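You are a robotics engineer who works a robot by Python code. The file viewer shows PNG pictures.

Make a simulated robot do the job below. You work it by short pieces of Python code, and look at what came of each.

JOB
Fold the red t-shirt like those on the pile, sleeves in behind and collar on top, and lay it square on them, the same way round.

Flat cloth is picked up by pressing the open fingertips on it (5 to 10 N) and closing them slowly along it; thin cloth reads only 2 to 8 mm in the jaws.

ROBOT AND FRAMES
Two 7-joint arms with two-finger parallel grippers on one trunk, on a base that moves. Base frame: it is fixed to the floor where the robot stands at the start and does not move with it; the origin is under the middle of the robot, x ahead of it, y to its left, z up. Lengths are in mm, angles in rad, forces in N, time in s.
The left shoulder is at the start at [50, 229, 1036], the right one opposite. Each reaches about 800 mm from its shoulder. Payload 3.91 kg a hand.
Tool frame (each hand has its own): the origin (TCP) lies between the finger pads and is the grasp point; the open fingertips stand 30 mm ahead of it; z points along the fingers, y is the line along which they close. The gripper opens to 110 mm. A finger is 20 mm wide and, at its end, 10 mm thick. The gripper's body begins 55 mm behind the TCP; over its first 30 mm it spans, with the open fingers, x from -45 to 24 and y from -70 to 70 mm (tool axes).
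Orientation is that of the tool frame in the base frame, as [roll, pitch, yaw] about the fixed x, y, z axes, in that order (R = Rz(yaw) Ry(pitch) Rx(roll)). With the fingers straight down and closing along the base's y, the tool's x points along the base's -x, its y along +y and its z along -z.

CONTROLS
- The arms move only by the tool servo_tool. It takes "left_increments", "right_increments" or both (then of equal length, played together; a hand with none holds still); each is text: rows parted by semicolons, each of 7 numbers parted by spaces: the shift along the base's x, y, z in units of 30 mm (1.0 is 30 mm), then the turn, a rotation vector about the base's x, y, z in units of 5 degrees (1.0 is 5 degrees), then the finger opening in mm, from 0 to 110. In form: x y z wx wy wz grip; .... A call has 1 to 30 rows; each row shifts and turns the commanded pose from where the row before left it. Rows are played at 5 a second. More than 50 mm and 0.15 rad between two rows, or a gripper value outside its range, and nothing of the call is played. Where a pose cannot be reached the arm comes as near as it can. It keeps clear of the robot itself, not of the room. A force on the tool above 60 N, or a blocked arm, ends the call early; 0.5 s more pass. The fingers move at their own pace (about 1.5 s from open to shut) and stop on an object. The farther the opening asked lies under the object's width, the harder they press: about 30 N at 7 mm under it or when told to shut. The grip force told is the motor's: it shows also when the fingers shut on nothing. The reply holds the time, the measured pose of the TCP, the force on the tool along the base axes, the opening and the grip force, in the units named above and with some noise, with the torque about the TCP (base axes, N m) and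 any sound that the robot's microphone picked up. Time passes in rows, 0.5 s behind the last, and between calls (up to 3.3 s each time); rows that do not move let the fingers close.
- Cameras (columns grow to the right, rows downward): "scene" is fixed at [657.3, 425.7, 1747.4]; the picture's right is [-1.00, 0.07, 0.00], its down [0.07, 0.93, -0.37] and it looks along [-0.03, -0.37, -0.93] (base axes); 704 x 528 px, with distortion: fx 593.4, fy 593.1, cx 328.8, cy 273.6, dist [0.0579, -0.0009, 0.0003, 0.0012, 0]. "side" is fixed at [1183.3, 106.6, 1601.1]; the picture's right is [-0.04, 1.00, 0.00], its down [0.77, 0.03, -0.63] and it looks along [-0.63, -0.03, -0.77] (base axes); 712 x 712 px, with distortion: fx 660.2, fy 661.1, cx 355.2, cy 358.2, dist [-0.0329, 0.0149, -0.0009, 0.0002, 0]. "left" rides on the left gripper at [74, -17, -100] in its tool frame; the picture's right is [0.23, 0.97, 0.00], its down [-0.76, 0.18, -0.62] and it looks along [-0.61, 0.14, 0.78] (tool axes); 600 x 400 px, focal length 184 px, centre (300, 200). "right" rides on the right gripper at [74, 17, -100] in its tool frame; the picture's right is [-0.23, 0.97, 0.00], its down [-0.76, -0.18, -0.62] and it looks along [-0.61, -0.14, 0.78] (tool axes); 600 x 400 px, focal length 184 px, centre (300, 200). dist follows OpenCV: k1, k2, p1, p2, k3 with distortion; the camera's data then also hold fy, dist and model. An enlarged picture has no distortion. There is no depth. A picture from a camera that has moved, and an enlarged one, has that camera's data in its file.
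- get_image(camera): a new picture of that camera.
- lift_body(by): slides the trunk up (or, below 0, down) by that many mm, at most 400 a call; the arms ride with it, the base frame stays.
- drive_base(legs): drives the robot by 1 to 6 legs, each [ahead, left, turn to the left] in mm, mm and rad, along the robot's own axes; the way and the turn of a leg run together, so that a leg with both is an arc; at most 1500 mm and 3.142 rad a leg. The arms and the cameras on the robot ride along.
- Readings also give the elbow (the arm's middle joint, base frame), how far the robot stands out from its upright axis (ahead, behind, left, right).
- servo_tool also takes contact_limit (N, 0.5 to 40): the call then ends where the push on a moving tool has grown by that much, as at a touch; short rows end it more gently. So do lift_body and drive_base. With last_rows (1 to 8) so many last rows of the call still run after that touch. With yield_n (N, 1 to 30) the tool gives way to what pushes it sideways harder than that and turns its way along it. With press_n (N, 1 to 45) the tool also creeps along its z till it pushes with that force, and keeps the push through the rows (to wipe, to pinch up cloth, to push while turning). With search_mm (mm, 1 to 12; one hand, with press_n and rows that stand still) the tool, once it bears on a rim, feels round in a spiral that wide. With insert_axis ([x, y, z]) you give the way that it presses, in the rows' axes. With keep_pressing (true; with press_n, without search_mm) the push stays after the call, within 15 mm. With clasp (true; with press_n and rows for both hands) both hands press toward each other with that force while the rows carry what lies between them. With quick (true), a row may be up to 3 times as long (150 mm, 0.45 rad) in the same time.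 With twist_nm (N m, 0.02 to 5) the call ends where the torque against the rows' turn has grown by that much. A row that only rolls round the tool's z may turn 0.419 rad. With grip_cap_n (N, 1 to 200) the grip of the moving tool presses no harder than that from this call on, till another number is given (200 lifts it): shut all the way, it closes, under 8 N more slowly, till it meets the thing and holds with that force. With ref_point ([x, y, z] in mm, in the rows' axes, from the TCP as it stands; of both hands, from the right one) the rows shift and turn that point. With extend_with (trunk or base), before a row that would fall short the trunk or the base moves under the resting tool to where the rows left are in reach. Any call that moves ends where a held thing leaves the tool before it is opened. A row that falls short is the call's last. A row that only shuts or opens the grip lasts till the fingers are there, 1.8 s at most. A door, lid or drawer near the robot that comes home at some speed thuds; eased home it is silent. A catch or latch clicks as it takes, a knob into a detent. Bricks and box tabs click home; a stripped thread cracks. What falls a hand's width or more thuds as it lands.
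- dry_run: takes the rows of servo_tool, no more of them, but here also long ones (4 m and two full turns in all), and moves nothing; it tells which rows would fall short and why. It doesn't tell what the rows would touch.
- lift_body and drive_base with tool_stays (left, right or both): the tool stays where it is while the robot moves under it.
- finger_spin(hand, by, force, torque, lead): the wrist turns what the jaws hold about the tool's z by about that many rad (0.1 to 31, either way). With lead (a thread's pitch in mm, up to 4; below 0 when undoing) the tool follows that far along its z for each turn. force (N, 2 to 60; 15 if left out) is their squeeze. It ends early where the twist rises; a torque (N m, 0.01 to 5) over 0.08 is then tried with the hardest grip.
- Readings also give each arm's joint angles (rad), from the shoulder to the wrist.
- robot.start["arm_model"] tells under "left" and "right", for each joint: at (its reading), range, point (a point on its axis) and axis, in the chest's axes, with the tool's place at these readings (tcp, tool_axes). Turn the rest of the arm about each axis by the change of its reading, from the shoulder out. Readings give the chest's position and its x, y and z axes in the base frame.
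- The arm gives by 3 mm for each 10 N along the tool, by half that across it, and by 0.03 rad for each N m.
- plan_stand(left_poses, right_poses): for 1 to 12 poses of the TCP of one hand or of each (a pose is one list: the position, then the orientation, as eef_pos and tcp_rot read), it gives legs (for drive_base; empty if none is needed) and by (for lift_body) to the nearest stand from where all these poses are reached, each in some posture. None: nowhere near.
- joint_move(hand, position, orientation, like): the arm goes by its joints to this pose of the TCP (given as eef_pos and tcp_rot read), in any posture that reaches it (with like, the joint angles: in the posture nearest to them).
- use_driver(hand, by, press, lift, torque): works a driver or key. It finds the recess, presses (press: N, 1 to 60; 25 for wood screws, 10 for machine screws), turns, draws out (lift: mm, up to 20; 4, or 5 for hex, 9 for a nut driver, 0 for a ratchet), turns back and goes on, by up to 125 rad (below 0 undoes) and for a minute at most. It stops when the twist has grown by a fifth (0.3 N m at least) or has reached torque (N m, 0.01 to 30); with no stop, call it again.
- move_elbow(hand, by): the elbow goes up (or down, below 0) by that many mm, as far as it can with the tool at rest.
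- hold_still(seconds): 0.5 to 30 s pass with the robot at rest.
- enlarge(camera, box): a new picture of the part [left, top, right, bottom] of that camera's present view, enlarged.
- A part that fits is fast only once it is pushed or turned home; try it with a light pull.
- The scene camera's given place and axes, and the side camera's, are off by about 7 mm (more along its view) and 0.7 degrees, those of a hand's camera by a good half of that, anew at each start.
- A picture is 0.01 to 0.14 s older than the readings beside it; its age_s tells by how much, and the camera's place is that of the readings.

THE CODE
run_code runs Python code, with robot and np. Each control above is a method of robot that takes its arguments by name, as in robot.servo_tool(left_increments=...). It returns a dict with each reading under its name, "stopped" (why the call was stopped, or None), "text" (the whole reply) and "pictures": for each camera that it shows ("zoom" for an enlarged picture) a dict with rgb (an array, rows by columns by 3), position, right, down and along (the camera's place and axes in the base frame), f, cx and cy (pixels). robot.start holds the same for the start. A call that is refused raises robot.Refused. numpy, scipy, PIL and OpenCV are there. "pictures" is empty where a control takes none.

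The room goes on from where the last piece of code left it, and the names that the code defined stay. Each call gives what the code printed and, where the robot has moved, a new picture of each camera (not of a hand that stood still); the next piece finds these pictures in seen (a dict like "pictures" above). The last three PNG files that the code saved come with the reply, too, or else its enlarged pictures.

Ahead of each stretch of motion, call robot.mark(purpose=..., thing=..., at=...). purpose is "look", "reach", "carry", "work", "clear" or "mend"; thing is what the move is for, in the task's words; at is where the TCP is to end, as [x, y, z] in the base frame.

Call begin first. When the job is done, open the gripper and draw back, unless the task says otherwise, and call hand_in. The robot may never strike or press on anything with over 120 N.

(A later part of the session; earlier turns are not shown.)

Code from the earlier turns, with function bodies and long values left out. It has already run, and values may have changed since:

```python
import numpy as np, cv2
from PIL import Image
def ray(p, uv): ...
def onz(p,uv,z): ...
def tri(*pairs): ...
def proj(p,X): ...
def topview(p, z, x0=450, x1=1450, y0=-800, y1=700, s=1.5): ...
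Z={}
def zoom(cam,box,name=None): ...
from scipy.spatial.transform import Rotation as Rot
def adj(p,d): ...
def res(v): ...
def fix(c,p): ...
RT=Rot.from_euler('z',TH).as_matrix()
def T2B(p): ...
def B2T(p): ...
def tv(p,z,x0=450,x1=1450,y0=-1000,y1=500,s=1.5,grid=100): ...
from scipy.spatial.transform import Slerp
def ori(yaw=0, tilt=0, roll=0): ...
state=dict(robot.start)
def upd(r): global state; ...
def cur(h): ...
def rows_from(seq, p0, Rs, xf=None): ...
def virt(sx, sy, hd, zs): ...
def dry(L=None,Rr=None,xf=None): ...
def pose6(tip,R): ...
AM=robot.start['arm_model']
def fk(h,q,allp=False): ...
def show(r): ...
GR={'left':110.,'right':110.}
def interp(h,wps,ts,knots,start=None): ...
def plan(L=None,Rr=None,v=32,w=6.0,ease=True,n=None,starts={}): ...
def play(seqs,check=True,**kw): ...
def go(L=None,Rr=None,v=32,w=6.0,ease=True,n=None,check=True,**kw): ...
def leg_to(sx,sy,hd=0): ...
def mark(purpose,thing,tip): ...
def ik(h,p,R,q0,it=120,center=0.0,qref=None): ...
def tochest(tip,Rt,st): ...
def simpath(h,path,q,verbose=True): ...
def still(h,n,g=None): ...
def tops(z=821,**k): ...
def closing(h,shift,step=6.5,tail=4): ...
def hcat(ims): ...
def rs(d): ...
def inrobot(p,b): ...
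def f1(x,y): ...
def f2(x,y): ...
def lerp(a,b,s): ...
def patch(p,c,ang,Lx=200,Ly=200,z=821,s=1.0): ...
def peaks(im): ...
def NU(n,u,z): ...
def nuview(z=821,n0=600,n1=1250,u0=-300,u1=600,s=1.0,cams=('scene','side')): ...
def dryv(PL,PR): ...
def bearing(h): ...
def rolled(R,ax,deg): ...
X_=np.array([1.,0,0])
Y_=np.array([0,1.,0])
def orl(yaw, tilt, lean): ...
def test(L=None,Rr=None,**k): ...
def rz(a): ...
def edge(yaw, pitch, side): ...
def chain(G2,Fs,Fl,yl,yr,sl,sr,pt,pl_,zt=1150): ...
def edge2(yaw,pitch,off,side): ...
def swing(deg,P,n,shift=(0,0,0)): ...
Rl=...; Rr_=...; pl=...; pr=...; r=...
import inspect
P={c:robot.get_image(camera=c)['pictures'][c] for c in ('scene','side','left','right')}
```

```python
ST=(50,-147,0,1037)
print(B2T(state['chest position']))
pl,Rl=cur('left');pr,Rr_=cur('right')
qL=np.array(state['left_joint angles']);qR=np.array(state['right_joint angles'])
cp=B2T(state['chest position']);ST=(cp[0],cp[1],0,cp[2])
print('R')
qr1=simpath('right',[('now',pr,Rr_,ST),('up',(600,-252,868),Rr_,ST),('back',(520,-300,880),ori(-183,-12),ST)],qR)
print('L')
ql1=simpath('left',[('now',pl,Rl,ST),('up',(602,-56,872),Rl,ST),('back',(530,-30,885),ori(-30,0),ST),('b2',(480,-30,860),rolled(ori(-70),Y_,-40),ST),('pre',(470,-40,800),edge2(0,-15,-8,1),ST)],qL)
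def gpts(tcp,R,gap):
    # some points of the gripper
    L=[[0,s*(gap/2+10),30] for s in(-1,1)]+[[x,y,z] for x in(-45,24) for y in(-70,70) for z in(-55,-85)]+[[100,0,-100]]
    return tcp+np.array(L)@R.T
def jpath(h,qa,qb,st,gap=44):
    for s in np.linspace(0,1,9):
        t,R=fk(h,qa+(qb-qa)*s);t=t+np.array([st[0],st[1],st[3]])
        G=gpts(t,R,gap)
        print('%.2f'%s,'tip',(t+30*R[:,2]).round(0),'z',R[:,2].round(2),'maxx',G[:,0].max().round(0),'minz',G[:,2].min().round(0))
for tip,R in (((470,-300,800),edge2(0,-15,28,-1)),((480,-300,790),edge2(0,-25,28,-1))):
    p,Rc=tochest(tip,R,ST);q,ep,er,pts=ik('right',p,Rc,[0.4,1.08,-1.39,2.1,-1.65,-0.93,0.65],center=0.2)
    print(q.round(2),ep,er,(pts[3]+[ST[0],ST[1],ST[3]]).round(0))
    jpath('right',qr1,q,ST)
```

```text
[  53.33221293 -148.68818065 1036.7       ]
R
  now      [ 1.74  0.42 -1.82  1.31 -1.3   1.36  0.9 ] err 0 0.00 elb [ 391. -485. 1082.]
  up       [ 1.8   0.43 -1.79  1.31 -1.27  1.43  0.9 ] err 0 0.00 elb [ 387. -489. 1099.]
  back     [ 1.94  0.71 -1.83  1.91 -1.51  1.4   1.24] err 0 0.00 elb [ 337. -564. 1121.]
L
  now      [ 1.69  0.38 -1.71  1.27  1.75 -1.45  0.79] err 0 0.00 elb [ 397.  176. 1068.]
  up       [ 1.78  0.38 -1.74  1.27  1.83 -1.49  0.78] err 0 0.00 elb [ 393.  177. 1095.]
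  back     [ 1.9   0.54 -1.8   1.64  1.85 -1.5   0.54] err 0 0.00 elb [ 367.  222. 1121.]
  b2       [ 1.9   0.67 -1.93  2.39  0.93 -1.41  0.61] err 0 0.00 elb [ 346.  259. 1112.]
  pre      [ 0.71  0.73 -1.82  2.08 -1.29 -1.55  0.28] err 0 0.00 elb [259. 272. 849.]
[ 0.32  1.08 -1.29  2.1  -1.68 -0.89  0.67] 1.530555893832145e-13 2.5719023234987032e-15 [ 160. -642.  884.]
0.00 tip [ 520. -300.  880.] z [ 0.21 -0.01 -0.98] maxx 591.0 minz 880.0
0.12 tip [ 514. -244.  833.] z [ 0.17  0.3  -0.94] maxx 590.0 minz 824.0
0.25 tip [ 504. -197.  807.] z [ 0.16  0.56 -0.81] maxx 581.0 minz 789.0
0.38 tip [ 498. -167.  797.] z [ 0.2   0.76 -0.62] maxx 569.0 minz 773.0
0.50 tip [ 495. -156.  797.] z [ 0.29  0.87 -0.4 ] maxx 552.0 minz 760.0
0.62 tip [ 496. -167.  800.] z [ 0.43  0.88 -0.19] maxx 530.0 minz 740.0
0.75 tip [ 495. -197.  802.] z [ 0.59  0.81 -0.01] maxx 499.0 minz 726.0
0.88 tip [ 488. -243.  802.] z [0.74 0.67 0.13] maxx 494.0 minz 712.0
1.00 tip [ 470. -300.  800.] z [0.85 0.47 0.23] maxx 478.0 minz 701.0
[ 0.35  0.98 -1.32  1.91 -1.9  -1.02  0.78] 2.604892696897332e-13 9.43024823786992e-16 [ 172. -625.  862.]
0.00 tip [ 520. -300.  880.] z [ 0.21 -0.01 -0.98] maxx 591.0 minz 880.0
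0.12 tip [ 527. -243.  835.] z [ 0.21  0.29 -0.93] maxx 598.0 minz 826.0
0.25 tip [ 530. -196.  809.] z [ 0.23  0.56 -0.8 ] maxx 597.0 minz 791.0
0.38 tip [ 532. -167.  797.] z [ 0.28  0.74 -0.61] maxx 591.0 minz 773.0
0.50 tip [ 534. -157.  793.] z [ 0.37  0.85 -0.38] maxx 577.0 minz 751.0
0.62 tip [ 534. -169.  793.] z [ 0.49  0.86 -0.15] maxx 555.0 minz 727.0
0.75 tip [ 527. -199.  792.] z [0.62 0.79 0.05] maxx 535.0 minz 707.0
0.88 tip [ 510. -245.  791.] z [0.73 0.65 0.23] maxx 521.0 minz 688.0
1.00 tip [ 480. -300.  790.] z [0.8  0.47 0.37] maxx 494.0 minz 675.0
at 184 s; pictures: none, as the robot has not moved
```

```python
off3=np.array([ST[0],ST[1],ST[3]])
def boxdist(P,lo,hi): return np.linalg.norm(np.maximum(np.maximum(lo-P,P-hi),0),axis=1).min()
OV=(np.array([505,-295,725.]),np.array([830,-10,862.]));TB=(np.array([582,-900,790.]),np.array([1300,333,818.]))
def jclear(h,qa,qb,gap=44):
    d1=d2=1e9;dev=0
    ta=fk(h,qa)[0];tb=fk(h,qb)[0]
    for s in np.linspace(0,1,21):
        t,R=fk(h,qa+(qb-qa)*s);u=(tb-ta)/np.linalg.norm(tb-ta)
        dev=max(dev,np.linalg.norm(np.cross(t-ta,u)))
        G=gpts(t+off3,R,gap);d1=min(d1,boxdist(G,*OV));d2=min(d2,boxdist(G,*TB))
    return d1,d2,dev
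res=[]
for s_tip in ((520,-320,880),(500,-350,890),(480,-380,900),(470,-330,900),(520,-380,900),(560,-330,900)):
  for s_R,nm in ((ori(-183,0),'183,0'),(ori(-200,0),'200,0'),(ori(-170,0),'170,0'),(ori(-220,0),'220,0')):
    qa=simpath('right',[('now',pr,Rr_,ST),('up',(600,-252,868),Rr_,ST),('back',s_tip,s_R,ST)],qR,verbose=False)
    for e_tip,e in (((460,-320,800),(-15,28)),((470,-340,820),(-10,28)),((450,-330,790),(-15,20)),((470,-300,800),(-15,28)),((480,-330,820),(0,28))):
        p,Rc=tochest(e_tip,edge2(0,e[0],e[1],-1),ST);q,ep,er,pts=ik('right',p,Rc,[0.4,1.08,-1.39,2.1,-1.65,-0.93,0.65],it=50,center=0.2)
        if ep>1: continue
        res.append((np.round(jclear('right',qa,q)),s_tip,nm,e_tip,e,qa.round(2),q.round(2)))
res.sort(key=lambda r:-r[0][0])
for r in res[:25]: print(*r)
```

```text
[ 18.  84. 121.] (470, -330, 900) 170,0 (480, -330, 820) (0, 28) [ 2.01  0.8  -1.84  1.94 -1.27  1.52  0.91] [ 0.44  1.3  -1.29  2.29 -1.27 -0.72  0.61]
[17. 83. 95.] (480, -380, 900) 170,0 (480, -330, 820) (0, 28) [ 2.01  0.92 -1.85  1.91 -1.3   1.56  0.77] [ 0.44  1.3  -1.29  2.29 -1.27 -0.72  0.61]
[ 17.  79. 121.] (470, -330, 900) 183,0 (480, -330, 820) (0, 28) [ 2.02  0.8  -1.84  1.94 -1.27  1.51  1.14] [ 0.44  1.3  -1.29  2.29 -1.27 -0.72  0.61]
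[16. 77. 95.] (480, -380, 900) 183,0 (480, -330, 820) (0, 28) [ 2.02  0.92 -1.86  1.91 -1.3   1.55  1.  ] [ 0.44  1.3  -1.29  2.29 -1.27 -0.72  0.61]
[ 16.  72. 121.] (470, -330, 900) 200,0 (480, -330, 820) (0, 28) [ 2.02  0.8  -1.85  1.94 -1.26  1.51  1.43] [ 0.44  1.3  -1.29  2.29 -1.27 -0.72  0.61]
[15. 70. 96.] (480, -380, 900) 200,0 (480, -330, 820) (0, 28) [ 2.02  0.92 -1.87  1.91 -1.29  1.55  1.3 ] [ 0.44  1.3  -1.29  2.29 -1.27 -0.72  0.61]
[ 14.  67. 122.] (470, -330, 900) 220,0 (480, -330, 820) (0, 28) [ 2.03  0.8  -1.86  1.94 -1.26  1.5   1.78] [ 0.44  1.3  -1.29  2.29 -1.27 -0.72  0.61]
[ 10.  72. 111.] (500, -350, 890) 170,0 (480, -330, 820) (0, 28) [ 1.97  0.8  -1.85  1.83 -1.3   1.52  0.8 ] [ 0.44  1.3  -1.29  2.29 -1.27 -0.72  0.61]
[ 9. 63. 96.] (480, -380, 900) 220,0 (480, -330, 820) (0, 28) [ 2.03  0.92 -1.87  1.91 -1.29  1.55  1.64] [ 0.44  1.3  -1.29  2.29 -1.27 -0.72  0.61]
[  8.  65. 112.] (500, -350, 890) 183,0 (480, -330, 820) (0, 28) [ 1.97  0.8  -1.86  1.83 -1.3   1.51  1.03] [ 0.44  1.3  -1.29  2.29 -1.27 -0.72  0.61]
[  8.  53. 147.] (470, -330, 900) 183,0 (450, -330, 790) (-15, 20) [ 2.02  0.8  -1.84  1.94 -1.27  1.51  1.14] [ 0.25  1.1  -1.34  2.11 -1.66 -1.08  0.62]
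[  8.  45. 147.] (470, -330, 900) 200,0 (450, -330, 790) (-15, 20) [ 2.02  0.8  -1.85  1.94 -1.26  1.51  1.43] [ 0.25  1.1  -1.34  2.11 -1.66 -1.08  0.62]
[  7.  64. 125.] (470, -330, 900) 183,0 (470, -340, 820) (-10, 28) [ 2.02  0.8  -1.84  1.94 -1.27  1.51  1.14] [ 0.39  1.27 -1.33  2.2  -1.59 -0.86  0.76]
[  7.  70. 125.] (470, -330, 900) 170,0 (470, -340, 820) (-10, 28) [ 2.01  0.8  -1.84  1.94 -1.27  1.52  0.91] [ 0.39  1.27 -1.33  2.2  -1.59 -0.86  0.76]
[  5.  56. 125.] (470, -330, 900) 200,0 (470, -340, 820) (-10, 28) [ 2.02  0.8  -1.85  1.94 -1.26  1.51  1.43] [ 0.39  1.27 -1.33  2.2  -1.59 -0.86  0.76]
[  4.  46. 121.] (470, -330, 900) 200,0 (470, -300, 800) (-15, 28) [ 2.02  0.8  -1.85  1.94 -1.26  1.51  1.43] [ 0.37  1.09 -1.35  2.1  -1.67 -0.92  0.67]
[  4.  40. 147.] (470, -330, 900) 220,0 (450, -330, 790) (-15, 20) [ 2.03  0.8  -1.86  1.94 -1.26  1.5   1.78] [ 0.25  1.1  -1.34  2.11 -1.66 -1.08  0.62]
[  3.  52. 128.] (470, -330, 900) 183,0 (460, -320, 800) (-15, 28) [ 2.02  0.8  -1.84  1.94 -1.27  1.51  1.14] [ 0.35  1.16 -1.36  2.11 -1.72 -0.95  0.73]
[  2.  63. 104.] (480, -380, 900) 183,0 (470, -340, 820) (-10, 28) [ 2.02  0.92 -1.86  1.91 -1.3   1.55  1.  ] [ 0.39  1.27 -1.33  2.2  -1.59 -0.86  0.76]
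[  2.  54. 121.] (470, -330, 900) 183,0 (470, -300, 800) (-15, 28) [ 2.02  0.8  -1.84  1.94 -1.27  1.51  1.14] [ 0.37  1.09 -1.35  2.1  -1.67 -0.92  0.67]
[  1.  69. 104.] (480, -380, 900) 170,0 (470, -340, 820) (-10, 28) [ 2.01  0.92 -1.85  1.91 -1.3   1.56  0.77] [ 0.39  1.27 -1.33  2.2  -1.59 -0.86  0.76]
[  1.  45. 128.] (470, -330, 900) 200,0 (460, -320, 800) (-15, 28) [ 2.02  0.8  -1.85  1.94 -1.26  1.51  1.43] [ 0.35  1.16 -1.36  2.11 -1.72 -0.95  0.73]
[  1.  51. 126.] (470, -330, 900) 220,0 (470, -340, 820) (-10, 28) [ 2.03  0.8  -1.86  1.94 -1.26  1.5   1.78] [ 0.39  1.27 -1.33  2.2  -1.59 -0.86  0.76]
[  0.  26. 133.] (520, -320, 880) 183,0 (460, -320, 800) (-15, 28) [ 1.93  0.69 -1.85  1.73 -1.3   1.48  1.05] [ 0.35  1.16 -1.36  2.11 -1.72 -0.95  0.73]
[  0.  37. 129.] (520, -320, 880) 183,0 (470, -340, 820) (-10, 28) [ 1.93  0.69 -1.85  1.73 -1.3   1.48  1.05] [ 0.39  1.27 -1.33  2.2  -1.59 -0.86  0.76]
at 184 s; pictures: none, as the robot has not moved
```

```python
res=[]
for s_tip in ((500,-400,890),(480,-420,890),(500,-440,890),(470,-400,890),(450,-400,900)):
  for s_R,nm in ((ori(-183,0),'183,0'),(ori(-170,0),'170,0')):
    qa=simpath('right',[('now',pr,Rr_,ST),('up',(600,-252,868),Rr_,ST),('back',s_tip,s_R,ST)],qR,verbose=False)
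    for e_tip,e in (((460,-380,810),(-10,28)),((450,-400,810),(-5,28)),((460,-400,820),(0,28)),((470,-380,820),(0,28)),((450,-360,800),(0,28)),((450,-360,800),(-5,28)),((440,-380,800),(0,35))):
        p,Rc=tochest(e_tip,edge2(0,e[0],e[1],-1),ST);q,ep,er,pts=ik('right',p,Rc,[0.4,1.08,-1.39,2.1,-1.65,-0.93,0.65],it=50,center=0.2)
        if ep>1: continue
        res.append((np.round(jclear('right',qa,q)),s_tip,nm,e_tip,e,qa.round(2),q.round(2),(pts[3]+off3).round(0)))
res.sort(key=lambda r:-r[0][0])
for r in res[:25]: print(*r)
```

```text
[30. 85. 97.] (450, -400, 900) 170,0 (450, -360, 800) (0, 28) [ 2.04  1.03 -1.85  2.02 -1.31  1.59  0.78] [ 0.36  1.39 -1.34  2.27 -1.5  -0.8   0.81] [ 134. -679.  969.]
[28. 80. 97.] (450, -400, 900) 183,0 (450, -360, 800) (0, 28) [ 2.04  1.03 -1.85  2.02 -1.3   1.58  1.01] [ 0.36  1.39 -1.34  2.27 -1.5  -0.8   0.81] [ 134. -679.  969.]
[26. 48. 99.] (500, -440, 890) 183,0 (440, -380, 800) (0, 35) [ 1.98  1.02 -1.87  1.81 -1.35  1.58  0.81] [ 0.4   1.5  -1.38  2.2  -1.79 -0.76  1.15] [ 123. -685.  999.]
[26. 75. 97.] (470, -400, 890) 170,0 (450, -360, 800) (0, 28) [ 2.    1.   -1.85  1.95 -1.33  1.56  0.75] [ 0.36  1.39 -1.34  2.27 -1.5  -0.8   0.81] [ 134. -679.  969.]
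[25. 54. 99.] (500, -440, 890) 170,0 (440, -380, 800) (0, 35) [ 1.98  1.02 -1.86  1.81 -1.35  1.58  0.58] [ 0.4   1.5  -1.38  2.2  -1.79 -0.76  1.15] [ 123. -685.  999.]
[24. 69. 97.] (470, -400, 890) 183,0 (450, -360, 800) (0, 28) [ 2.    1.   -1.86  1.95 -1.33  1.56  0.98] [ 0.36  1.39 -1.34  2.27 -1.5  -0.8   0.81] [ 134. -679.  969.]
[ 21.  78. 101.] (450, -400, 900) 170,0 (450, -360, 800) (-5, 28) [ 2.04  1.03 -1.85  2.02 -1.31  1.59  0.78] [ 0.35  1.36 -1.36  2.22 -1.61 -0.87  0.84] [ 136. -676.  958.]
[19. 70. 89.] (480, -420, 890) 170,0 (450, -360, 800) (0, 28) [ 1.99  1.02 -1.86  1.91 -1.34  1.58  0.68] [ 0.36  1.39 -1.34  2.27 -1.5  -0.8   0.81] [ 134. -679.  969.]
[ 18.  49. 110.] (500, -440, 890) 183,0 (450, -400, 810) (-5, 28) [ 1.98  1.02 -1.87  1.81 -1.35  1.58  0.81] [ 0.36  1.48 -1.36  2.19 -1.7  -0.89  1.02] [ 124. -685.  993.]
[18. 58. 97.] (500, -440, 890) 183,0 (460, -400, 820) (0, 28) [ 1.98  1.02 -1.87  1.81 -1.35  1.58  0.81] [ 0.41  1.53 -1.33  2.25 -1.58 -0.77  1.02] [ 121. -687. 1009.]
[ 18.  73. 101.] (450, -400, 900) 183,0 (450, -360, 800) (-5, 28) [ 2.04  1.03 -1.85  2.02 -1.3   1.58  1.01] [ 0.35  1.36 -1.36  2.22 -1.61 -0.87  0.84] [ 136. -676.  958.]
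[17. 62. 97.] (500, -440, 890) 170,0 (460, -400, 820) (0, 28) [ 1.98  1.02 -1.86  1.81 -1.35  1.58  0.58] [ 0.41  1.53 -1.33  2.25 -1.58 -0.77  1.02] [ 121. -687. 1009.]
[ 16.  54. 110.] (500, -440, 890) 170,0 (450, -400, 810) (-5, 28) [ 1.98  1.02 -1.86  1.81 -1.35  1.58  0.58] [ 0.36  1.48 -1.36  2.19 -1.7  -0.89  1.02] [ 124. -685.  993.]
[ 15.  69. 102.] (470, -400, 890) 170,0 (450, -360, 800) (-5, 28) [ 2.    1.   -1.85  1.95 -1.33  1.56  0.75] [ 0.35  1.36 -1.36  2.22 -1.61 -0.87  0.84] [ 136. -676.  958.]
[14. 64. 89.] (480, -420, 890) 183,0 (450, -360, 800) (0, 28) [ 2.    1.02 -1.86  1.91 -1.34  1.57  0.9 ] [ 0.36  1.39 -1.34  2.27 -1.5  -0.8   0.81] [ 134. -679.  969.]
[14. 88. 98.] (450, -400, 900) 170,0 (470, -380, 820) (0, 28) [ 2.04  1.03 -1.85  2.02 -1.31  1.59  0.78] [ 0.42  1.46 -1.31  2.26 -1.49 -0.74  0.9 ] [ 130. -684.  990.]
[ 13.  62. 103.] (470, -400, 890) 183,0 (450, -360, 800) (-5, 28) [ 2.    1.   -1.86  1.95 -1.33  1.56  0.98] [ 0.35  1.36 -1.36  2.22 -1.61 -0.87  0.84] [ 136. -676.  958.]
[12. 83. 98.] (450, -400, 900) 183,0 (470, -380, 820) (0, 28) [ 2.04  1.03 -1.85  2.02 -1.3   1.58  1.01] [ 0.42  1.46 -1.31  2.26 -1.49 -0.74  0.9 ] [ 130. -684.  990.]
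[ 12.  86. 104.] (450, -400, 900) 170,0 (460, -400, 820) (0, 28) [ 2.04  1.03 -1.85  2.02 -1.31  1.59  0.78] [ 0.41  1.53 -1.33  2.25 -1.58 -0.77  1.02] [ 121. -687. 1009.]
[10. 78. 98.] (470, -400, 890) 170,0 (470, -380, 820) (0, 28) [ 2.    1.   -1.85  1.95 -1.33  1.56  0.75] [ 0.42  1.46 -1.31  2.26 -1.49 -0.74  0.9 ] [ 130. -684.  990.]
[ 9. 57. 96.] (480, -420, 890) 183,0 (440, -380, 800) (0, 35) [ 2.    1.02 -1.86  1.91 -1.34  1.57  0.9 ] [ 0.4   1.5  -1.38  2.2  -1.79 -0.76  1.15] [ 123. -685.  999.]
[  9.  81. 104.] (450, -400, 900) 183,0 (460, -400, 820) (0, 28) [ 2.04  1.03 -1.85  2.02 -1.3   1.58  1.01] [ 0.41  1.53 -1.33  2.25 -1.58 -0.77  1.02] [ 121. -687. 1009.]
[ 9. 75. 96.] (450, -400, 900) 170,0 (440, -380, 800) (0, 35) [ 2.04  1.03 -1.85  2.02 -1.31  1.59  0.78] [ 0.4   1.5  -1.38  2.2  -1.79 -0.76  1.15] [ 123. -685.  999.]
[ 8. 65. 96.] (480, -420, 890) 170,0 (450, -360, 800) (-5, 28) [ 1.99  1.02 -1.86  1.91 -1.34  1.58  0.68] [ 0.35  1.36 -1.36  2.22 -1.61 -0.87  0.84] [ 136. -676.  958.]
[ 8. 62. 96.] (480, -420, 890) 170,0 (440, -380, 800) (0, 35) [ 1.99  1.02 -1.86  1.91 -1.34  1.58  0.68] [ 0.4   1.5  -1.38  2.2  -1.79 -0.76  1.15] [ 123. -685.  999.]
at 184 s; pictures: none, as the robot has not moved
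```

```python
S0=ST;S1=(ST[0]-70,ST[1],0,ST[3])
qa=simpath('right',[('now',pr,Rr_,S0),('up',(600,-252,868),Rr_,S0),('back',(530,-310,885),ori(-180,0),S0)],qR)
off3=np.array([S1[0],S1[1],S1[3]])
for e_tip,e in (((440,-305,790),(-15,28)),((450,-300,780),(-20,28)),((430,-310,780),(-20,28)),((450,-300,800),(-10,28))):
    p,Rc=tochest(e_tip,edge2(0,e[0],e[1],-1),S1);q,ep,er,pts=ik('right',p,Rc,[0.4,1.08,-1.39,2.1,-1.65,-0.93,0.65],it=50,center=0.2)
    print(e_tip,e,np.round(jclear('right',qa,q)),q.round(2),ep,(pts[3]+off3).round(0))
S2=(S1[0],S1[1],0,1150)
PR=[('pre',(440,-305,790),edge2(0,-15,28,-1),S1),('near',(505,-272,775),edge2(0,-30,28,-1),S1),('grasp',(568,-242,812),edge2(0,-30,28,-1),S1),('turn',(572,-242,860),edge2(0,0,28,-1),S1),('up1',(600,-242,1000),edge2(0,15,28,-1),S1),('up2',(680,-242,1170),edge2(0,15,28,-1),S2)]
simpath('right',PR,q)
ql=simpath('left',[('now',pl,Rl,S0),('up',(602,-56,872),Rl,S0),('back',(540,-40,890),ori(-25,0),S0)],qL)
PL=[('b2',(450,-35,860),rolled(ori(-70),Y_,-45),S1),('pre',(450,-38,800),edge2(0,-15,-8,1),S1),('near',(497,-44,778),edge2(0,-30,-8,1),S1),('grasp',(568,-54,819),edge2(0,-30,-8,1),S1),('turn',(572,-54,867),edge2(0,0,-8,1),S1),('up1',(600,-54,1007),edge2(0,15,-8,1),S1),('up2',(680,-54,1177),edge2(0,15,-8,1),S2)]
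simpath('left',PL,ql)
```

```text
now      [ 1.74  0.42 -1.82  1.31 -1.3   1.36  0.9 ] err 0 0.00 elb [ 391. -485. 1082.]
  up       [ 1.8   0.43 -1.79  1.31 -1.27  1.43  0.9 ] err 0 0.00 elb [ 387. -489. 1099.]
  back     [ 1.93  0.64 -1.85  1.68 -1.29  1.49  0.98] err 0 0.00 elb [ 348. -548. 1124.]
(440, -305, 790) (-15, 28) [  9.  64. 126.] [ 0.44  1.03 -1.33  1.97 -1.67 -0.86  0.76] 1.2710574864626038e-13 [ 112. -634.  880.]
(450, -300, 780) (-20, 28) [  0.  52. 128.] [ 0.45  0.96 -1.35  1.85 -1.79 -0.93  0.82] 1.9691137908567693e-13 [ 122. -620.  863.]
(430, -310, 780) (-20, 28) [  7.  54. 134.] [ 0.41  1.01 -1.35  1.89 -1.81 -0.96  0.82] 2.666192676669783e-13 [ 110. -629.  871.]
(450, -300, 800) (-10, 28) [  9.  74. 121.] [ 0.47  1.05 -1.3   2.04 -1.5  -0.77  0.67] 2.604892696897332e-13 [ 115. -638.  888.]
  pre      [ 0.42  1.03 -1.31  1.97 -1.68 -0.85  0.76] err 0 0.00 elb [ 110. -634.  878.]
  near     [ 0.55  0.73 -1.35  1.52 -1.96 -1.    0.94] err 0 0.00 elb [ 165. -569.  830.]
  grasp    [ 0.69  0.61 -1.33  1.42 -1.9  -0.88  0.95] err 0 0.00 elb [ 206. -541.  837.]
  turn     [ 0.82  0.81 -1.23  1.9  -0.64 -0.53  0.11] err 0 0.00 elb [ 205. -589.  887.]
  up1      [ 1.52  0.85 -1.47  1.93  0.5  -0.64 -0.33] err 0 0.00 elb [ 252. -598. 1028.]
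  up2      [ 1.68  0.69 -1.51  1.54  0.87 -0.51 -0.65] err 0 0.00 elb [ 284. -558. 1179.]
  now      [ 1.69  0.38 -1.71  1.27  1.75 -1.45  0.79] err 0 0.00 elb [ 397.  176. 1068.]
  up       [ 1.78  0.38 -1.74  1.27  1.83 -1.49  0.78] err 0 0.00 elb [ 393.  177. 1095.]
  back     [ 1.9   0.49 -1.8   1.57  1.86 -1.51  0.61] err 0 0.00 elb [ 372.  209. 1124.]
  b2       [ 1.88  0.64 -1.97  2.3   0.82 -1.37  0.6 ] err 0 0.00 elb [ 283.  251. 1109.]
  pre      [ 0.85  0.7  -1.86  1.98 -1.17 -1.51  0.37] err 0 0.00 elb [218. 265. 869.]
  near     [ 0.62  0.55 -1.53  1.53 -1.57 -1.37  0.6 ] err 0 0.00 elb [193. 224. 813.]
  grasp    [ 0.67  0.47 -1.36  1.43 -1.56 -1.16  0.62] err 0 0.00 elb [215. 204. 817.]
  turn     [ 0.74  0.61 -1.16  1.94 -0.59 -1.01 -0.13] err 0 0.00 elb [217. 243. 846.]
  up1      [ 1.19  0.57 -1.03  1.96  0.25 -1.29 -0.5 ] err 0 0.00 elb [288. 234. 945.]
  up2      [ 1.39  0.46 -1.05  1.59  0.4  -1.12 -0.62] err 0 0.00 elb [ 316.  203. 1110.]
at 184 s; pictures: none, as the robot has not moved
```

```python
p,Rc=tochest((440,-305,790),edge2(0,-15,28,-1),S1);q,ep,er,pts=ik('right',p,Rc,[0.4,1.08,-1.39,2.1,-1.65,-0.93,0.65],it=50,center=0.2)
for s in np.linspace(0,1,11):
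    t,R=fk('right',qa+(q-qa)*s);G=gpts(t+off3,R,44)
    d=np.linalg.norm(np.maximum(np.maximum(OV[0]-G,G-OV[1]),0),axis=1);i=d.argmin()
    print('%.1f'%s,(t+off3+30*R[:,2]).round(0),i,G[i].round(0),d[i].round(0))
```

```text
0.0 [ 460. -310.  885.] 0 [ 460. -278.  885.] 51.0
0.1 [ 468. -270.  842.] 1 [ 469. -301.  835.] 36.0
0.2 [ 473. -234.  810.] 1 [ 474. -263.  796.] 31.0
0.3 [ 476. -205.  789.] 8 [ 489. -313.  818.] 25.0
0.4 [ 479. -186.  777.] 10 [ 545. -297.  879.] 17.0
0.5 [ 481. -179.  772.] 10 [ 530. -311.  855.] 16.0
0.6 [ 481. -184.  772.] 1 [ 482. -196.  742.] 23.0
0.7 [ 479. -200.  774.] 1 [ 481. -208.  743.] 24.0
0.8 [ 473. -228.  778.] 1 [ 476. -232.  747.] 29.0
0.9 [ 460. -263.  784.] 1 [ 466. -265.  752.] 39.0
1.0 [ 440. -305.  790.] 1 [ 448. -305.  759.] 58.0
at 184 s; pictures: none, as the robot has not moved
```

```python
mark('clear','red t-shirt',(440,-345,890))
r=go([((603,-57,872),Rl,48),((535,-35,892),ori(-35,0),70)],[((600,-252,868),Rr_,48),((505,-345,890),ori(-176,0),60)])
if r is not None and not r['stopped']:
    r=show(robot.drive_base(legs=[leg_to(-20,-147,0)]))
```

```text
t 185.9 stopped: None
  left tip [535.1 -34.8 889.7] z [ 0.    0.01 -1.  ] y [0.57 0.82 0.01] F [-0.4 -0.4 -0.4] gap 68.8 gf 0.1 q [ 1.79  0.53 -1.64  1.61  1.76 -1.61  0.47] elb [ 376.  219. 1095.]
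  right tip [ 504.5 -345.3  887.9] z [-0. -0. -1.] y [ 0.07 -1.    0.  ] F [0.  0.1 0.3] gap 61.2 gf 0.2 q [ 1.97  0.78 -1.86  1.8  -1.29  1.51  0.9 ] elb [ 320. -582. 1122.]
  base [  50.5 -146.7] -0.29 chest z 1035.6 out [550.0, 300.0, 440.0, 500.0]
t 187.2 stopped: None
  left tip [464.1 -32.6 889.2] z [-0.    0.01 -1.  ] y [0.57 0.82 0.01] F [-0.4 -0.3 -0.4] gap 68.8 gf 0.1 q [ 1.79  0.53 -1.64  1.61  1.76 -1.61  0.47] elb [ 304.  220. 1094.]
  right tip [ 435.3 -343.6  888.2] z [-0.  0. -1.] y [ 0.07 -1.   -0.  ] F [-0.1  0.1  0.3] gap 61.2 gf 0.0 q [ 1.97  0.78 -1.86  1.8  -1.29  1.51  0.9 ] elb [ 252. -582. 1122.]
  base [ -15.6 -146.7] 0.17 chest z 1035.6 out [550.0, 300.0, 440.0, 500.0]
at 187 s; pictures: scene, right, left, side
```

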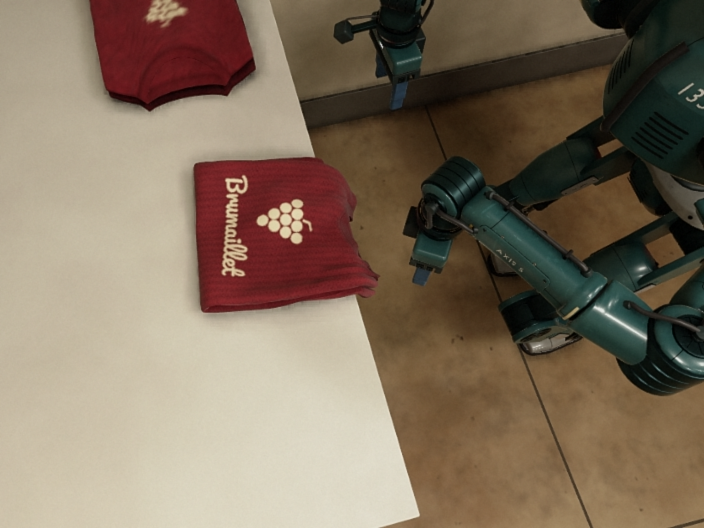

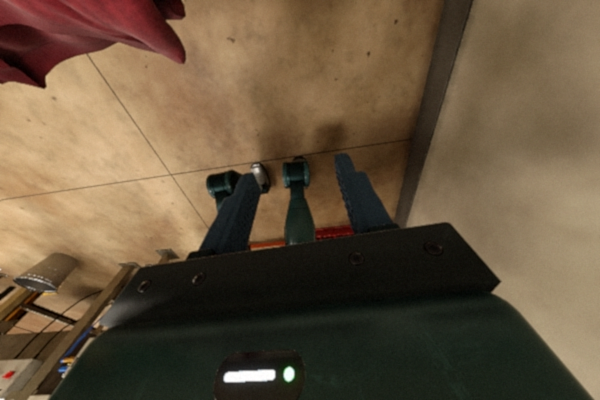

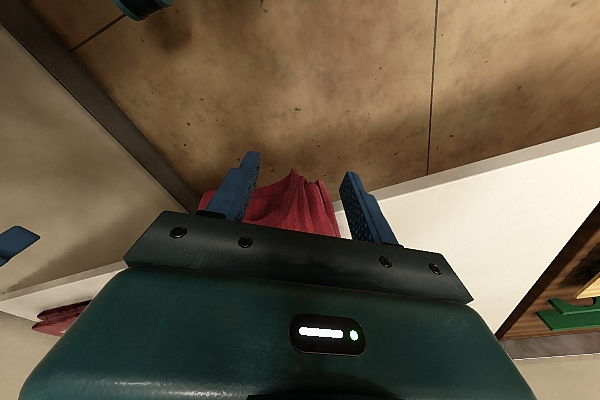

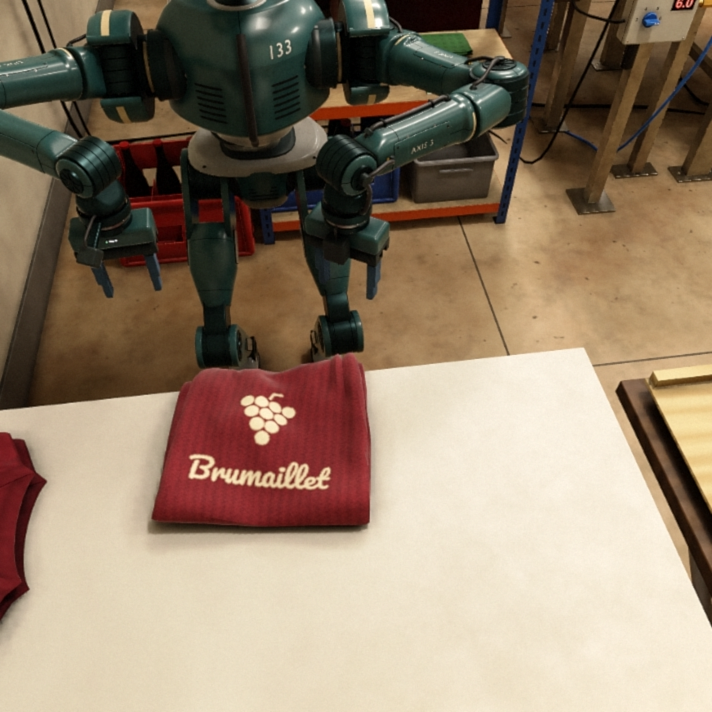

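```python
cp=B2T(state['chest position']);S1=(cp[0],cp[1],0,cp[2]);off3=np.array([cp[0],cp[1],cp[2]])
qa=np.array(state['right_joint angles'])
tipR=(425,-325,780);RR=edge2(0,-18,28,-1)
p,Rc=tochest(tipR,RR,S1);q,ep,er,pts=ik('right',p,Rc,[0.4,1.08,-1.39,2.1,-1.65,-0.93,0.65],it=50,center=0.2)
print(q.round(2),jclear('right',qa,q,62),(pts[3]+off3).round(0))
if jclear('right',qa,q,62)[0]>15:
    mark('reach','red t-shirt, overhanging collar end',(568,-242,782))
    P6=pose6(tipR,RR)
    r=show(robot.joint_move(hand='right',position=[float(a) for a in P6[:3]],orientation=[float(a) for a in P6[3:]],like=[float(a) for a in q]))
```

```text
[ 0.4   1.06 -1.35  1.93 -1.79 -0.95  0.84] (np.float64(19.238861425814207), np.float64(72.156681559394), np.float64(124.7030250687155)) [ 103. -640.  883.]
Traceback (most recent call last):
  File "code78", line 10, in <module>
    r=show(robot.joint_move(hand='right',position=[float(a) for a in P6[:3]],orientation=[float(a) for a in P6[3:]],like=[float(a) for a in q]))
           ~~~~~~~~~~~~~~~~^^^^^^^^^^^^^^^^^^^^^^^^^^^^^^^^^^^^^^^^^^^^^^^^^^^^^^^^^^^^^^^^^^^^^^^^^^^^^^^^^^^^^^^^^^^^^^^^^^^^^^^^^^^^^^^^^^^^
Refused: it found no way there; nothing moved
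at 187 s; pictures: scene, side
```

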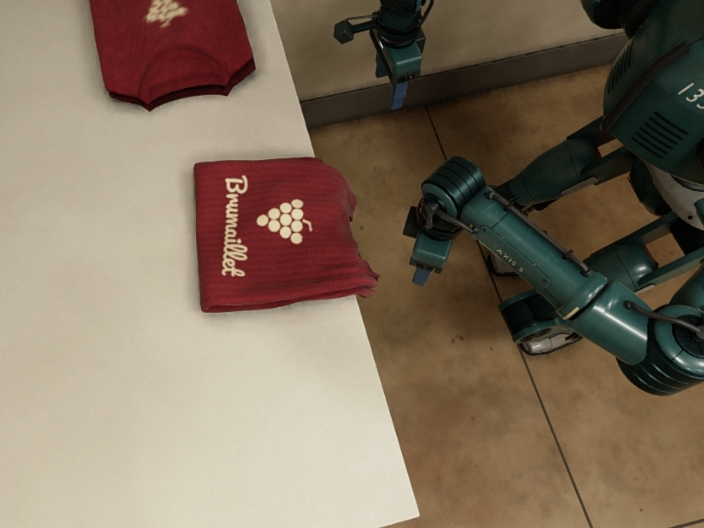

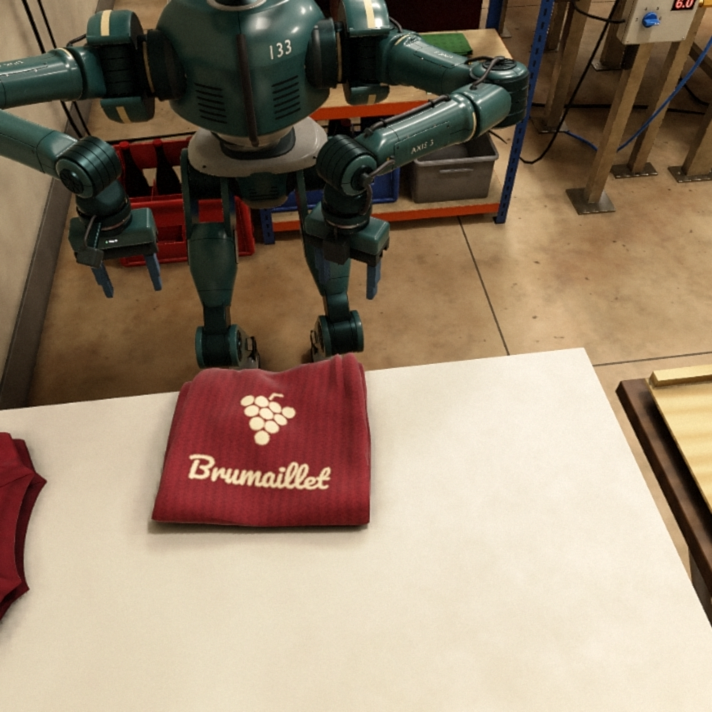

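```python
def jseq(h,qa,qb,n,g0,g1):
    out=[]
    ss=np.ones(n);ss[0]=ss[-1]=0.4;ss[1]=ss[-2]=0.8;ss=np.cumsum(ss)/ss.sum()
    p0,R0_=cur(h);t0,Rf0=fk(h,qa);d0=p0-(t0+off3+30*Rf0[:,2])
    for s in ss:
        t,R=fk(h,qa+(qb-qa)*s);out.append((t+off3+30*R[:,2]+d0*(1-s),R,g0+(g1-g0)*s))
    return out
sq=jseq('right',qa,q,26,60,110)
rows=rows_from(sq,state['right_eef_pos'],Rot.from_euler('xyz',state['right_tcp_rot']).as_matrix())
print(robot.dry_run(right_increments=rows)['text'])
test(None,[(tipR,RR,110)])
print(robot.plan_stand(right_poses=[[float(a) for a in P6]])['text'])
```

```text
every row is in reach
22 every row is in reach
legs: []
by: 0.0
at 187 s; pictures: scene, side
```

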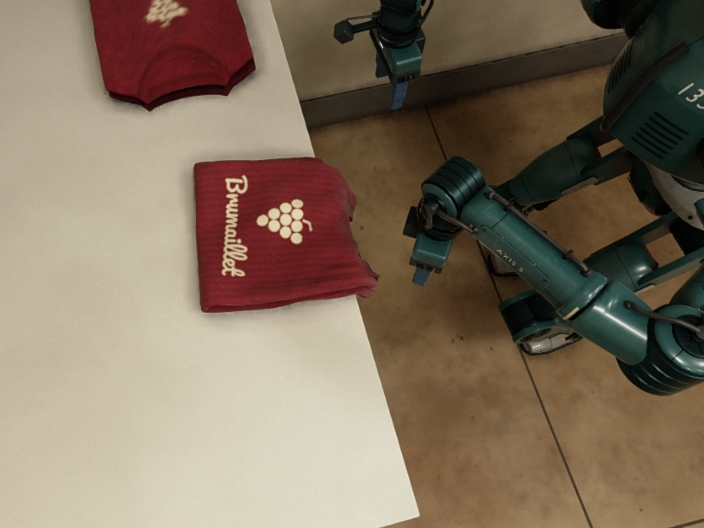

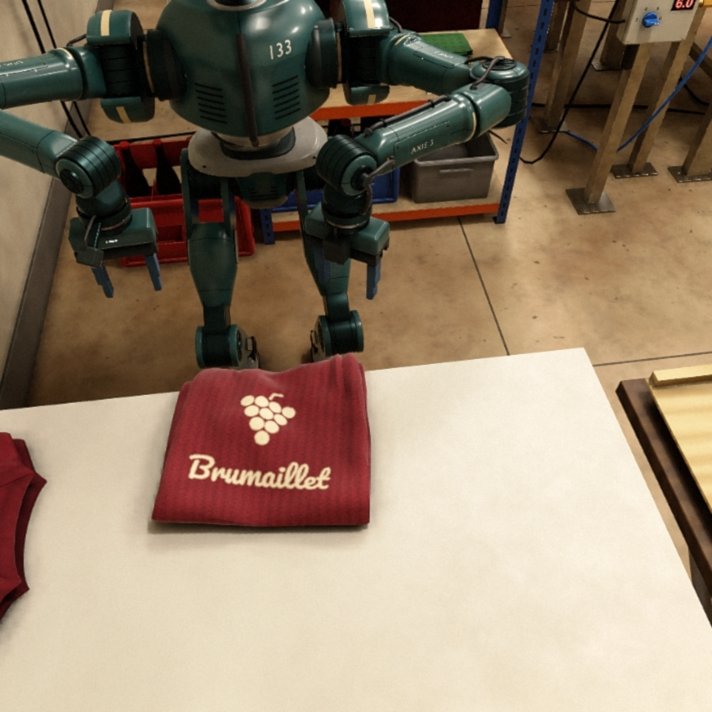

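```python
cands=[((425,-325,800),(-10,28)),((420,-335,820),(0,28)),((410,-350,800),(-5,28)),((420,-350,850),(0,35)),((400,-360,830),(5,35)),((400,-340,820),(15,35)),((410,-340,830),(25,35))]
done=False
for tipR,(pi_,of_) in cands:
    RR=edge2(0,pi_,of_,-1)
    p,Rc=tochest(tipR,RR,S1);q,ep,er,pts=ik('right',p,Rc,[0.5,1.15,-1.35,2.1,-1.4,-0.8,0.6],it=50,center=0.2)
    cl=np.round(jclear('right',qa,q,62))
    print(tipR,pi_,of_,q.round(2),round(ep,1),cl,(pts[3]+off3).round(0))
    if cl[0]<15 or ep>1 or q[5]>-0.3: continue
    P6=pose6(tipR,RR)
    try:
        r=robot.joint_move(hand='right',position=[float(a) for a in P6[:3]],orientation=[float(a) for a in P6[3:]],like=[float(a) for a in q])
        show(r);done=True;break
    except robot.Refused as e: print('   refused:',e)
```

```text
(425, -325, 800) -10 28 [ 0.44  1.16 -1.33  2.1  -1.57 -0.83  0.74] 0.0 [ 39.  92. 115.] [  97. -655.  909.]
t 190.6 stopped: None
  left tip [463.9 -32.6 888.8] z [-0.    0.01 -1.  ] y [0.57 0.82 0.01] F [-0.6 -0.3 -0.5] gap 68.8 gf 0.2 q [ 1.79  0.53 -1.64  1.61  1.76 -1.61  0.47] elb [ 304.  220. 1094.]
  right tip [ 424.7 -325.   800.2] z [0.87 0.47 0.15] y [ 0.17  0.   -0.99] F [-0.1  0.8  1. ] gap 61.2 gf 0.1 q [ 0.39  1.16 -1.28  2.1  -1.57 -0.82  0.74] elb [  93. -655.  907.]
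  base [ -16.  -146.7] 0.17 chest z 1035.7 out [540.0, 300.0, 440.0, 570.0]
at 191 s; pictures: scene, right, side
```

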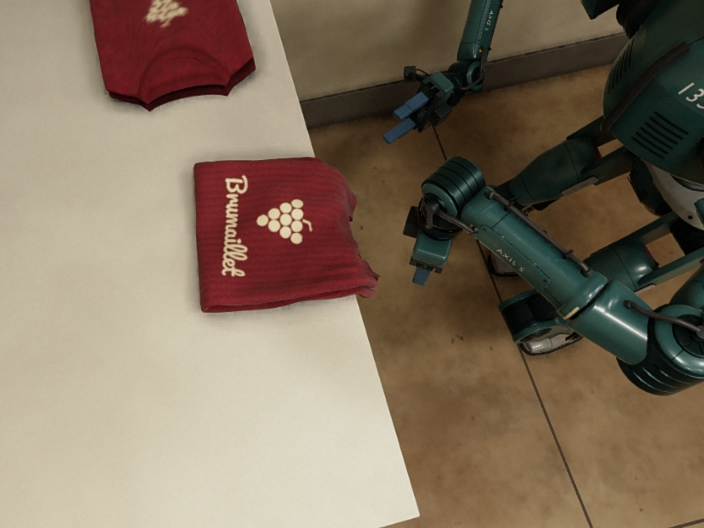

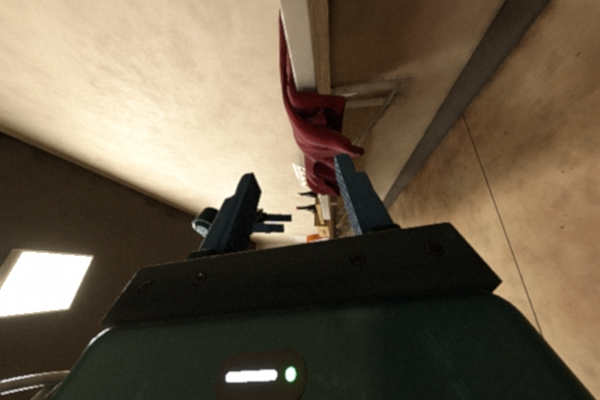

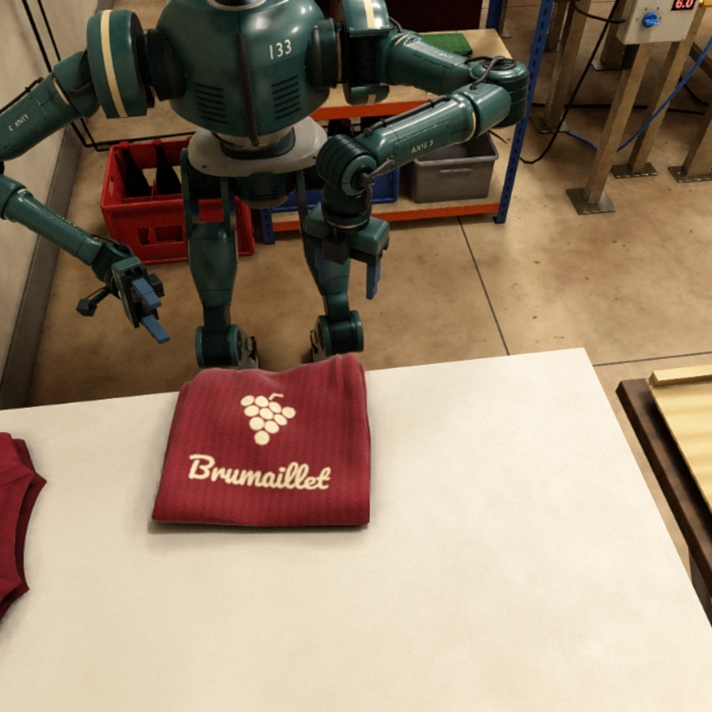

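```python
zr1=zoom('right',[250,60,400,210])
im=Image.fromarray(zr1['rgb']).rotate(-90,expand=True);im.save('a.png');print(zr1['rgb'].shape)
zs=zoom('scene',[280,140,400,320],'b.png')
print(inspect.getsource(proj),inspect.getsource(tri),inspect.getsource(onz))
```

```text
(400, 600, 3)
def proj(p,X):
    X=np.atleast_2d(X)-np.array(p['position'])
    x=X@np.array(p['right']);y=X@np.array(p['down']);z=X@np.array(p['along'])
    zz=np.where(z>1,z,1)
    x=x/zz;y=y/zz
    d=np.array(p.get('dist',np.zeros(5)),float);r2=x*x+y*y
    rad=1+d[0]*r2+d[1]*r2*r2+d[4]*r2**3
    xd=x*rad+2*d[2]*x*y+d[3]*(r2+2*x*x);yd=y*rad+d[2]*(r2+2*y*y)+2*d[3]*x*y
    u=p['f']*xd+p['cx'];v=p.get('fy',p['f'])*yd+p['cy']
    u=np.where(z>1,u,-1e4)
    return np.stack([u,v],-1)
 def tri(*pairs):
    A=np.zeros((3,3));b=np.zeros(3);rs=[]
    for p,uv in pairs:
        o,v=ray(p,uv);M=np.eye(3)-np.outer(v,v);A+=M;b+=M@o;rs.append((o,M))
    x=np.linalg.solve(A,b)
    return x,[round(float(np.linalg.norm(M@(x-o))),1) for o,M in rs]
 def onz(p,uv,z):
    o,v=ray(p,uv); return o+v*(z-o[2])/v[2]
at 191 s; pictures: a.png, b.png
```

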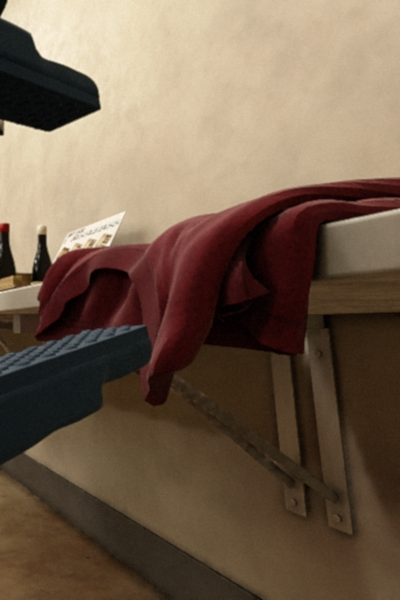

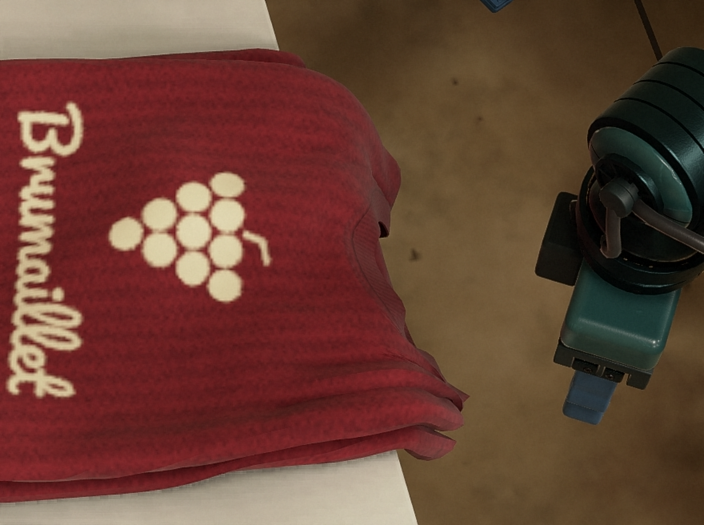

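```python
Z1=fix('right',zr1)
def rT(p,uv):
    o,v=ray(p,uv);return B2T(o),RT.T@v
def ony(p,uv,y):
    o,v=rT(p,uv);return (o+v*(y-o[1])/v[1]).round(0)
def onx(p,uv,x):
    o,v=rT(p,uv);return (o+v*(x-o[0])/v[0]).round(0)
un=lambda a,b:(b,399-a)
print('cam',B2T(Z1['position']))
print('slab top at shirt',onx(Z1,un(322,224),582),'slab bottom',onx(Z1,un(314,277),582),'top far right',onx(Z1,un(398,208),582),onx(Z1,un(398,269),582))
for nm,uv in dict(hem_corner=(303,353),hem_corner2=(272,351),hem_top=(312,203),sleeve=(268,293),shoulder_tip=(155,404),sh2=(143,375),top=(245,203),lcollar=(40,333),ltop=(65,253)).items():
    print(nm,[tuple(ony(Z1,un(*uv),y)) for y in ((-290,-270,-250,-230) if nm[0]!='l' else (-90,-60,-30))])
```

```text
cam [ 350.43502103 -450.40172642  770.52842274]
slab top at shirt [ 582. -286.  821.] slab bottom [ 582. -278.  795.] top far right [ 582. -322.  821.] [ 582. -317.  794.]
hem_corner [(np.float64(551.0), np.float64(-290.0), np.float64(759.0)), (np.float64(576.0), np.float64(-270.0), np.float64(758.0)), (np.float64(602.0), np.float64(-250.0), np.float64(756.0)), (np.float64(627.0), np.float64(-230.0), np.float64(755.0))]
hem_corner2 [(np.float64(533.0), np.float64(-290.0), np.float64(761.0)), (np.float64(555.0), np.float64(-270.0), np.float64(759.0)), (np.float64(578.0), np.float64(-250.0), np.float64(758.0)), (np.float64(601.0), np.float64(-230.0), np.float64(757.0))]
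hem_top [(np.float64(571.0), np.float64(-290.0), np.float64(830.0)), (np.float64(599.0), np.float64(-270.0), np.float64(838.0)), (np.float64(626.0), np.float64(-250.0), np.float64(845.0)), (np.float64(654.0), np.float64(-230.0), np.float64(852.0))]
sleeve [(np.float64(535.0), np.float64(-290.0), np.float64(786.0)), (np.float64(557.0), np.float64(-270.0), np.float64(788.0)), (np.float64(580.0), np.float64(-250.0), np.float64(790.0)), (np.float64(603.0), np.float64(-230.0), np.float64(791.0))]
shoulder_tip [(np.float64(469.0), np.float64(-290.0), np.float64(743.0)), (np.float64(484.0), np.float64(-270.0), np.float64(740.0)), (np.float64(499.0), np.float64(-250.0), np.float64(737.0)), (np.float64(514.0), np.float64(-230.0), np.float64(733.0))]
sh2 [(np.float64(465.0), np.float64(-290.0), np.float64(754.0)), (np.float64(479.0), np.float64(-270.0), np.float64(752.0)), (np.float64(494.0), np.float64(-250.0), np.float64(750.0)), (np.float64(508.0), np.float64(-230.0), np.float64(748.0))]
top [(np.float64(527.0), np.float64(-290.0), np.float64(827.0)), (np.float64(549.0), np.float64(-270.0), np.float64(833.0)), (np.float64(571.0), np.float64(-250.0), np.float64(840.0)), (np.float64(593.0), np.float64(-230.0), np.float64(847.0))]
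lcollar [(np.float64(513.0), np.float64(-90.0), np.float64(771.0)), (np.float64(527.0), np.float64(-60.0), np.float64(771.0)), (np.float64(540.0), np.float64(-30.0), np.float64(771.0))]
ltop [(np.float64(538.0), np.float64(-90.0), np.float64(836.0)), (np.float64(554.0), np.float64(-60.0), np.float64(841.0)), (np.float64(569.0), np.float64(-30.0), np.float64(847.0))]
at 191 s; pictures: none, as the robot has not moved
```

```python
cp=B2T(state['chest position']);S1=(cp[0],cp[1],0,cp[2]);S2=(cp[0],cp[1],0,1150)
GRR=edge2(0,-35,25,-1);GRL=edge2(0,-35,-8,1)
AR=np.array([574.5,-236,810]);AL=np.array([574.5,-56,817])
PR=[('pre',AR-150*GRR[:,2],GRR,S1),('A',AR,GRR,S1),('B',(558,-240,806),GRR,S1),('turn',(566,-240,860),edge2(0,0,25,-1),S1),('up1',(600,-242,1000),edge2(0,15,25,-1),S1),('up2',(680,-242,1170),edge2(0,15,25,-1),S2)]
simpath('right',PR,np.array(state['right_joint angles']))
PL=[('b2',(440,-30,850),rolled(ori(-75),Y_,-50),S1),('b3',(435,-30,790),edge2(0,0,-8,1),S1),('pre',AL-160*GRL[:,2],GRL,S1),('A',AL,GRL,S1),('B',(558,-54,813),GRL,S1),('turn',(566,-54,867),edge2(0,0,-8,1),S1),('up1',(600,-54,1007),edge2(0,15,-8,1),S1),('up2',(680,-54,1177),edge2(0,15,-8,1),S2)]
simpath('left',PL,np.array(state['left_joint angles']))
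WL=[((450,-30,850),rolled(ori(-72),Y_,-45),90),((440,-30,790),edge2(0,0,-8,1),110),(AL-160*GRL[:,2],GRL,110)]
pr,Rr_=cur('right');preR=AR-150*GRR[:,2]
sl=Slerp([0,1],Rot.from_matrix([Rr_,GRR]))
WR=[(pr+(preR-pr)*s+np.array([-8,0,0])*np.sin(np.pi*s),sl(s).as_matrix(),g) for s,g in((0.35,85),(0.7,110),(1,110))]
test(WL,WR,w=7.5)
```

```text
pre      [ 0.43  0.69 -1.34  1.38 -2.09 -1.23  0.98] err 0 0.00 elb [ 141. -561.  809.]
  A        [ 0.68  0.52 -1.31  1.29 -1.96 -0.98  0.95] err 0 0.00 elb [ 213. -516.  823.]
  B        [ 0.67  0.56 -1.34  1.35 -1.94 -1.01  0.92] err 0 0.00 elb [ 206. -526.  824.]
  turn     [ 0.78  0.78 -1.19  1.93 -0.6  -0.61  0.02] err 0 0.00 elb [ 202. -584.  875.]
  up1      [ 1.42  0.82 -1.33  1.94  0.48 -0.76 -0.39] err 0 0.00 elb [ 257. -591. 1006.]
  up2      [ 1.58  0.66 -1.36  1.56  0.78 -0.64 -0.66] err 0 0.00 elb [ 290. -552. 1156.]
  b2       [ 1.75  0.67 -1.94  2.37  0.62 -1.48  0.55] err 0 0.00 elb [ 284.  259. 1075.]
  b3       [ 0.93  0.78 -1.89  2.18 -0.88 -1.48  0.29] err 0 0.00 elb [216. 284. 890.]
  pre      [ 0.46  0.5  -1.52  1.36 -1.79 -1.51  0.71] err 0 0.00 elb [159. 210. 784.]
  A        [ 0.65  0.41 -1.3   1.29 -1.71 -1.18  0.72] err 0 0.00 elb [215. 185. 807.]
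  B        [ 0.59  0.43 -1.27  1.35 -1.75 -1.17  0.7 ] err 0 0.00 elb [200. 191. 799.]
  turn     [ 0.63  0.58 -1.03  1.96 -0.6  -0.97 -0.23] err 0 0.00 elb [200. 234. 824.]
  up1      [ 1.11  0.53 -0.93  1.96  0.22 -1.3  -0.58] err 0 0.00 elb [286. 223. 925.]
  up2      [ 1.34  0.44 -0.97  1.59  0.38 -1.14 -0.68] err 0 0.00 elb [ 316.  196. 1096.]
22 every row is in reach
at 191 s; pictures: scene, side
```

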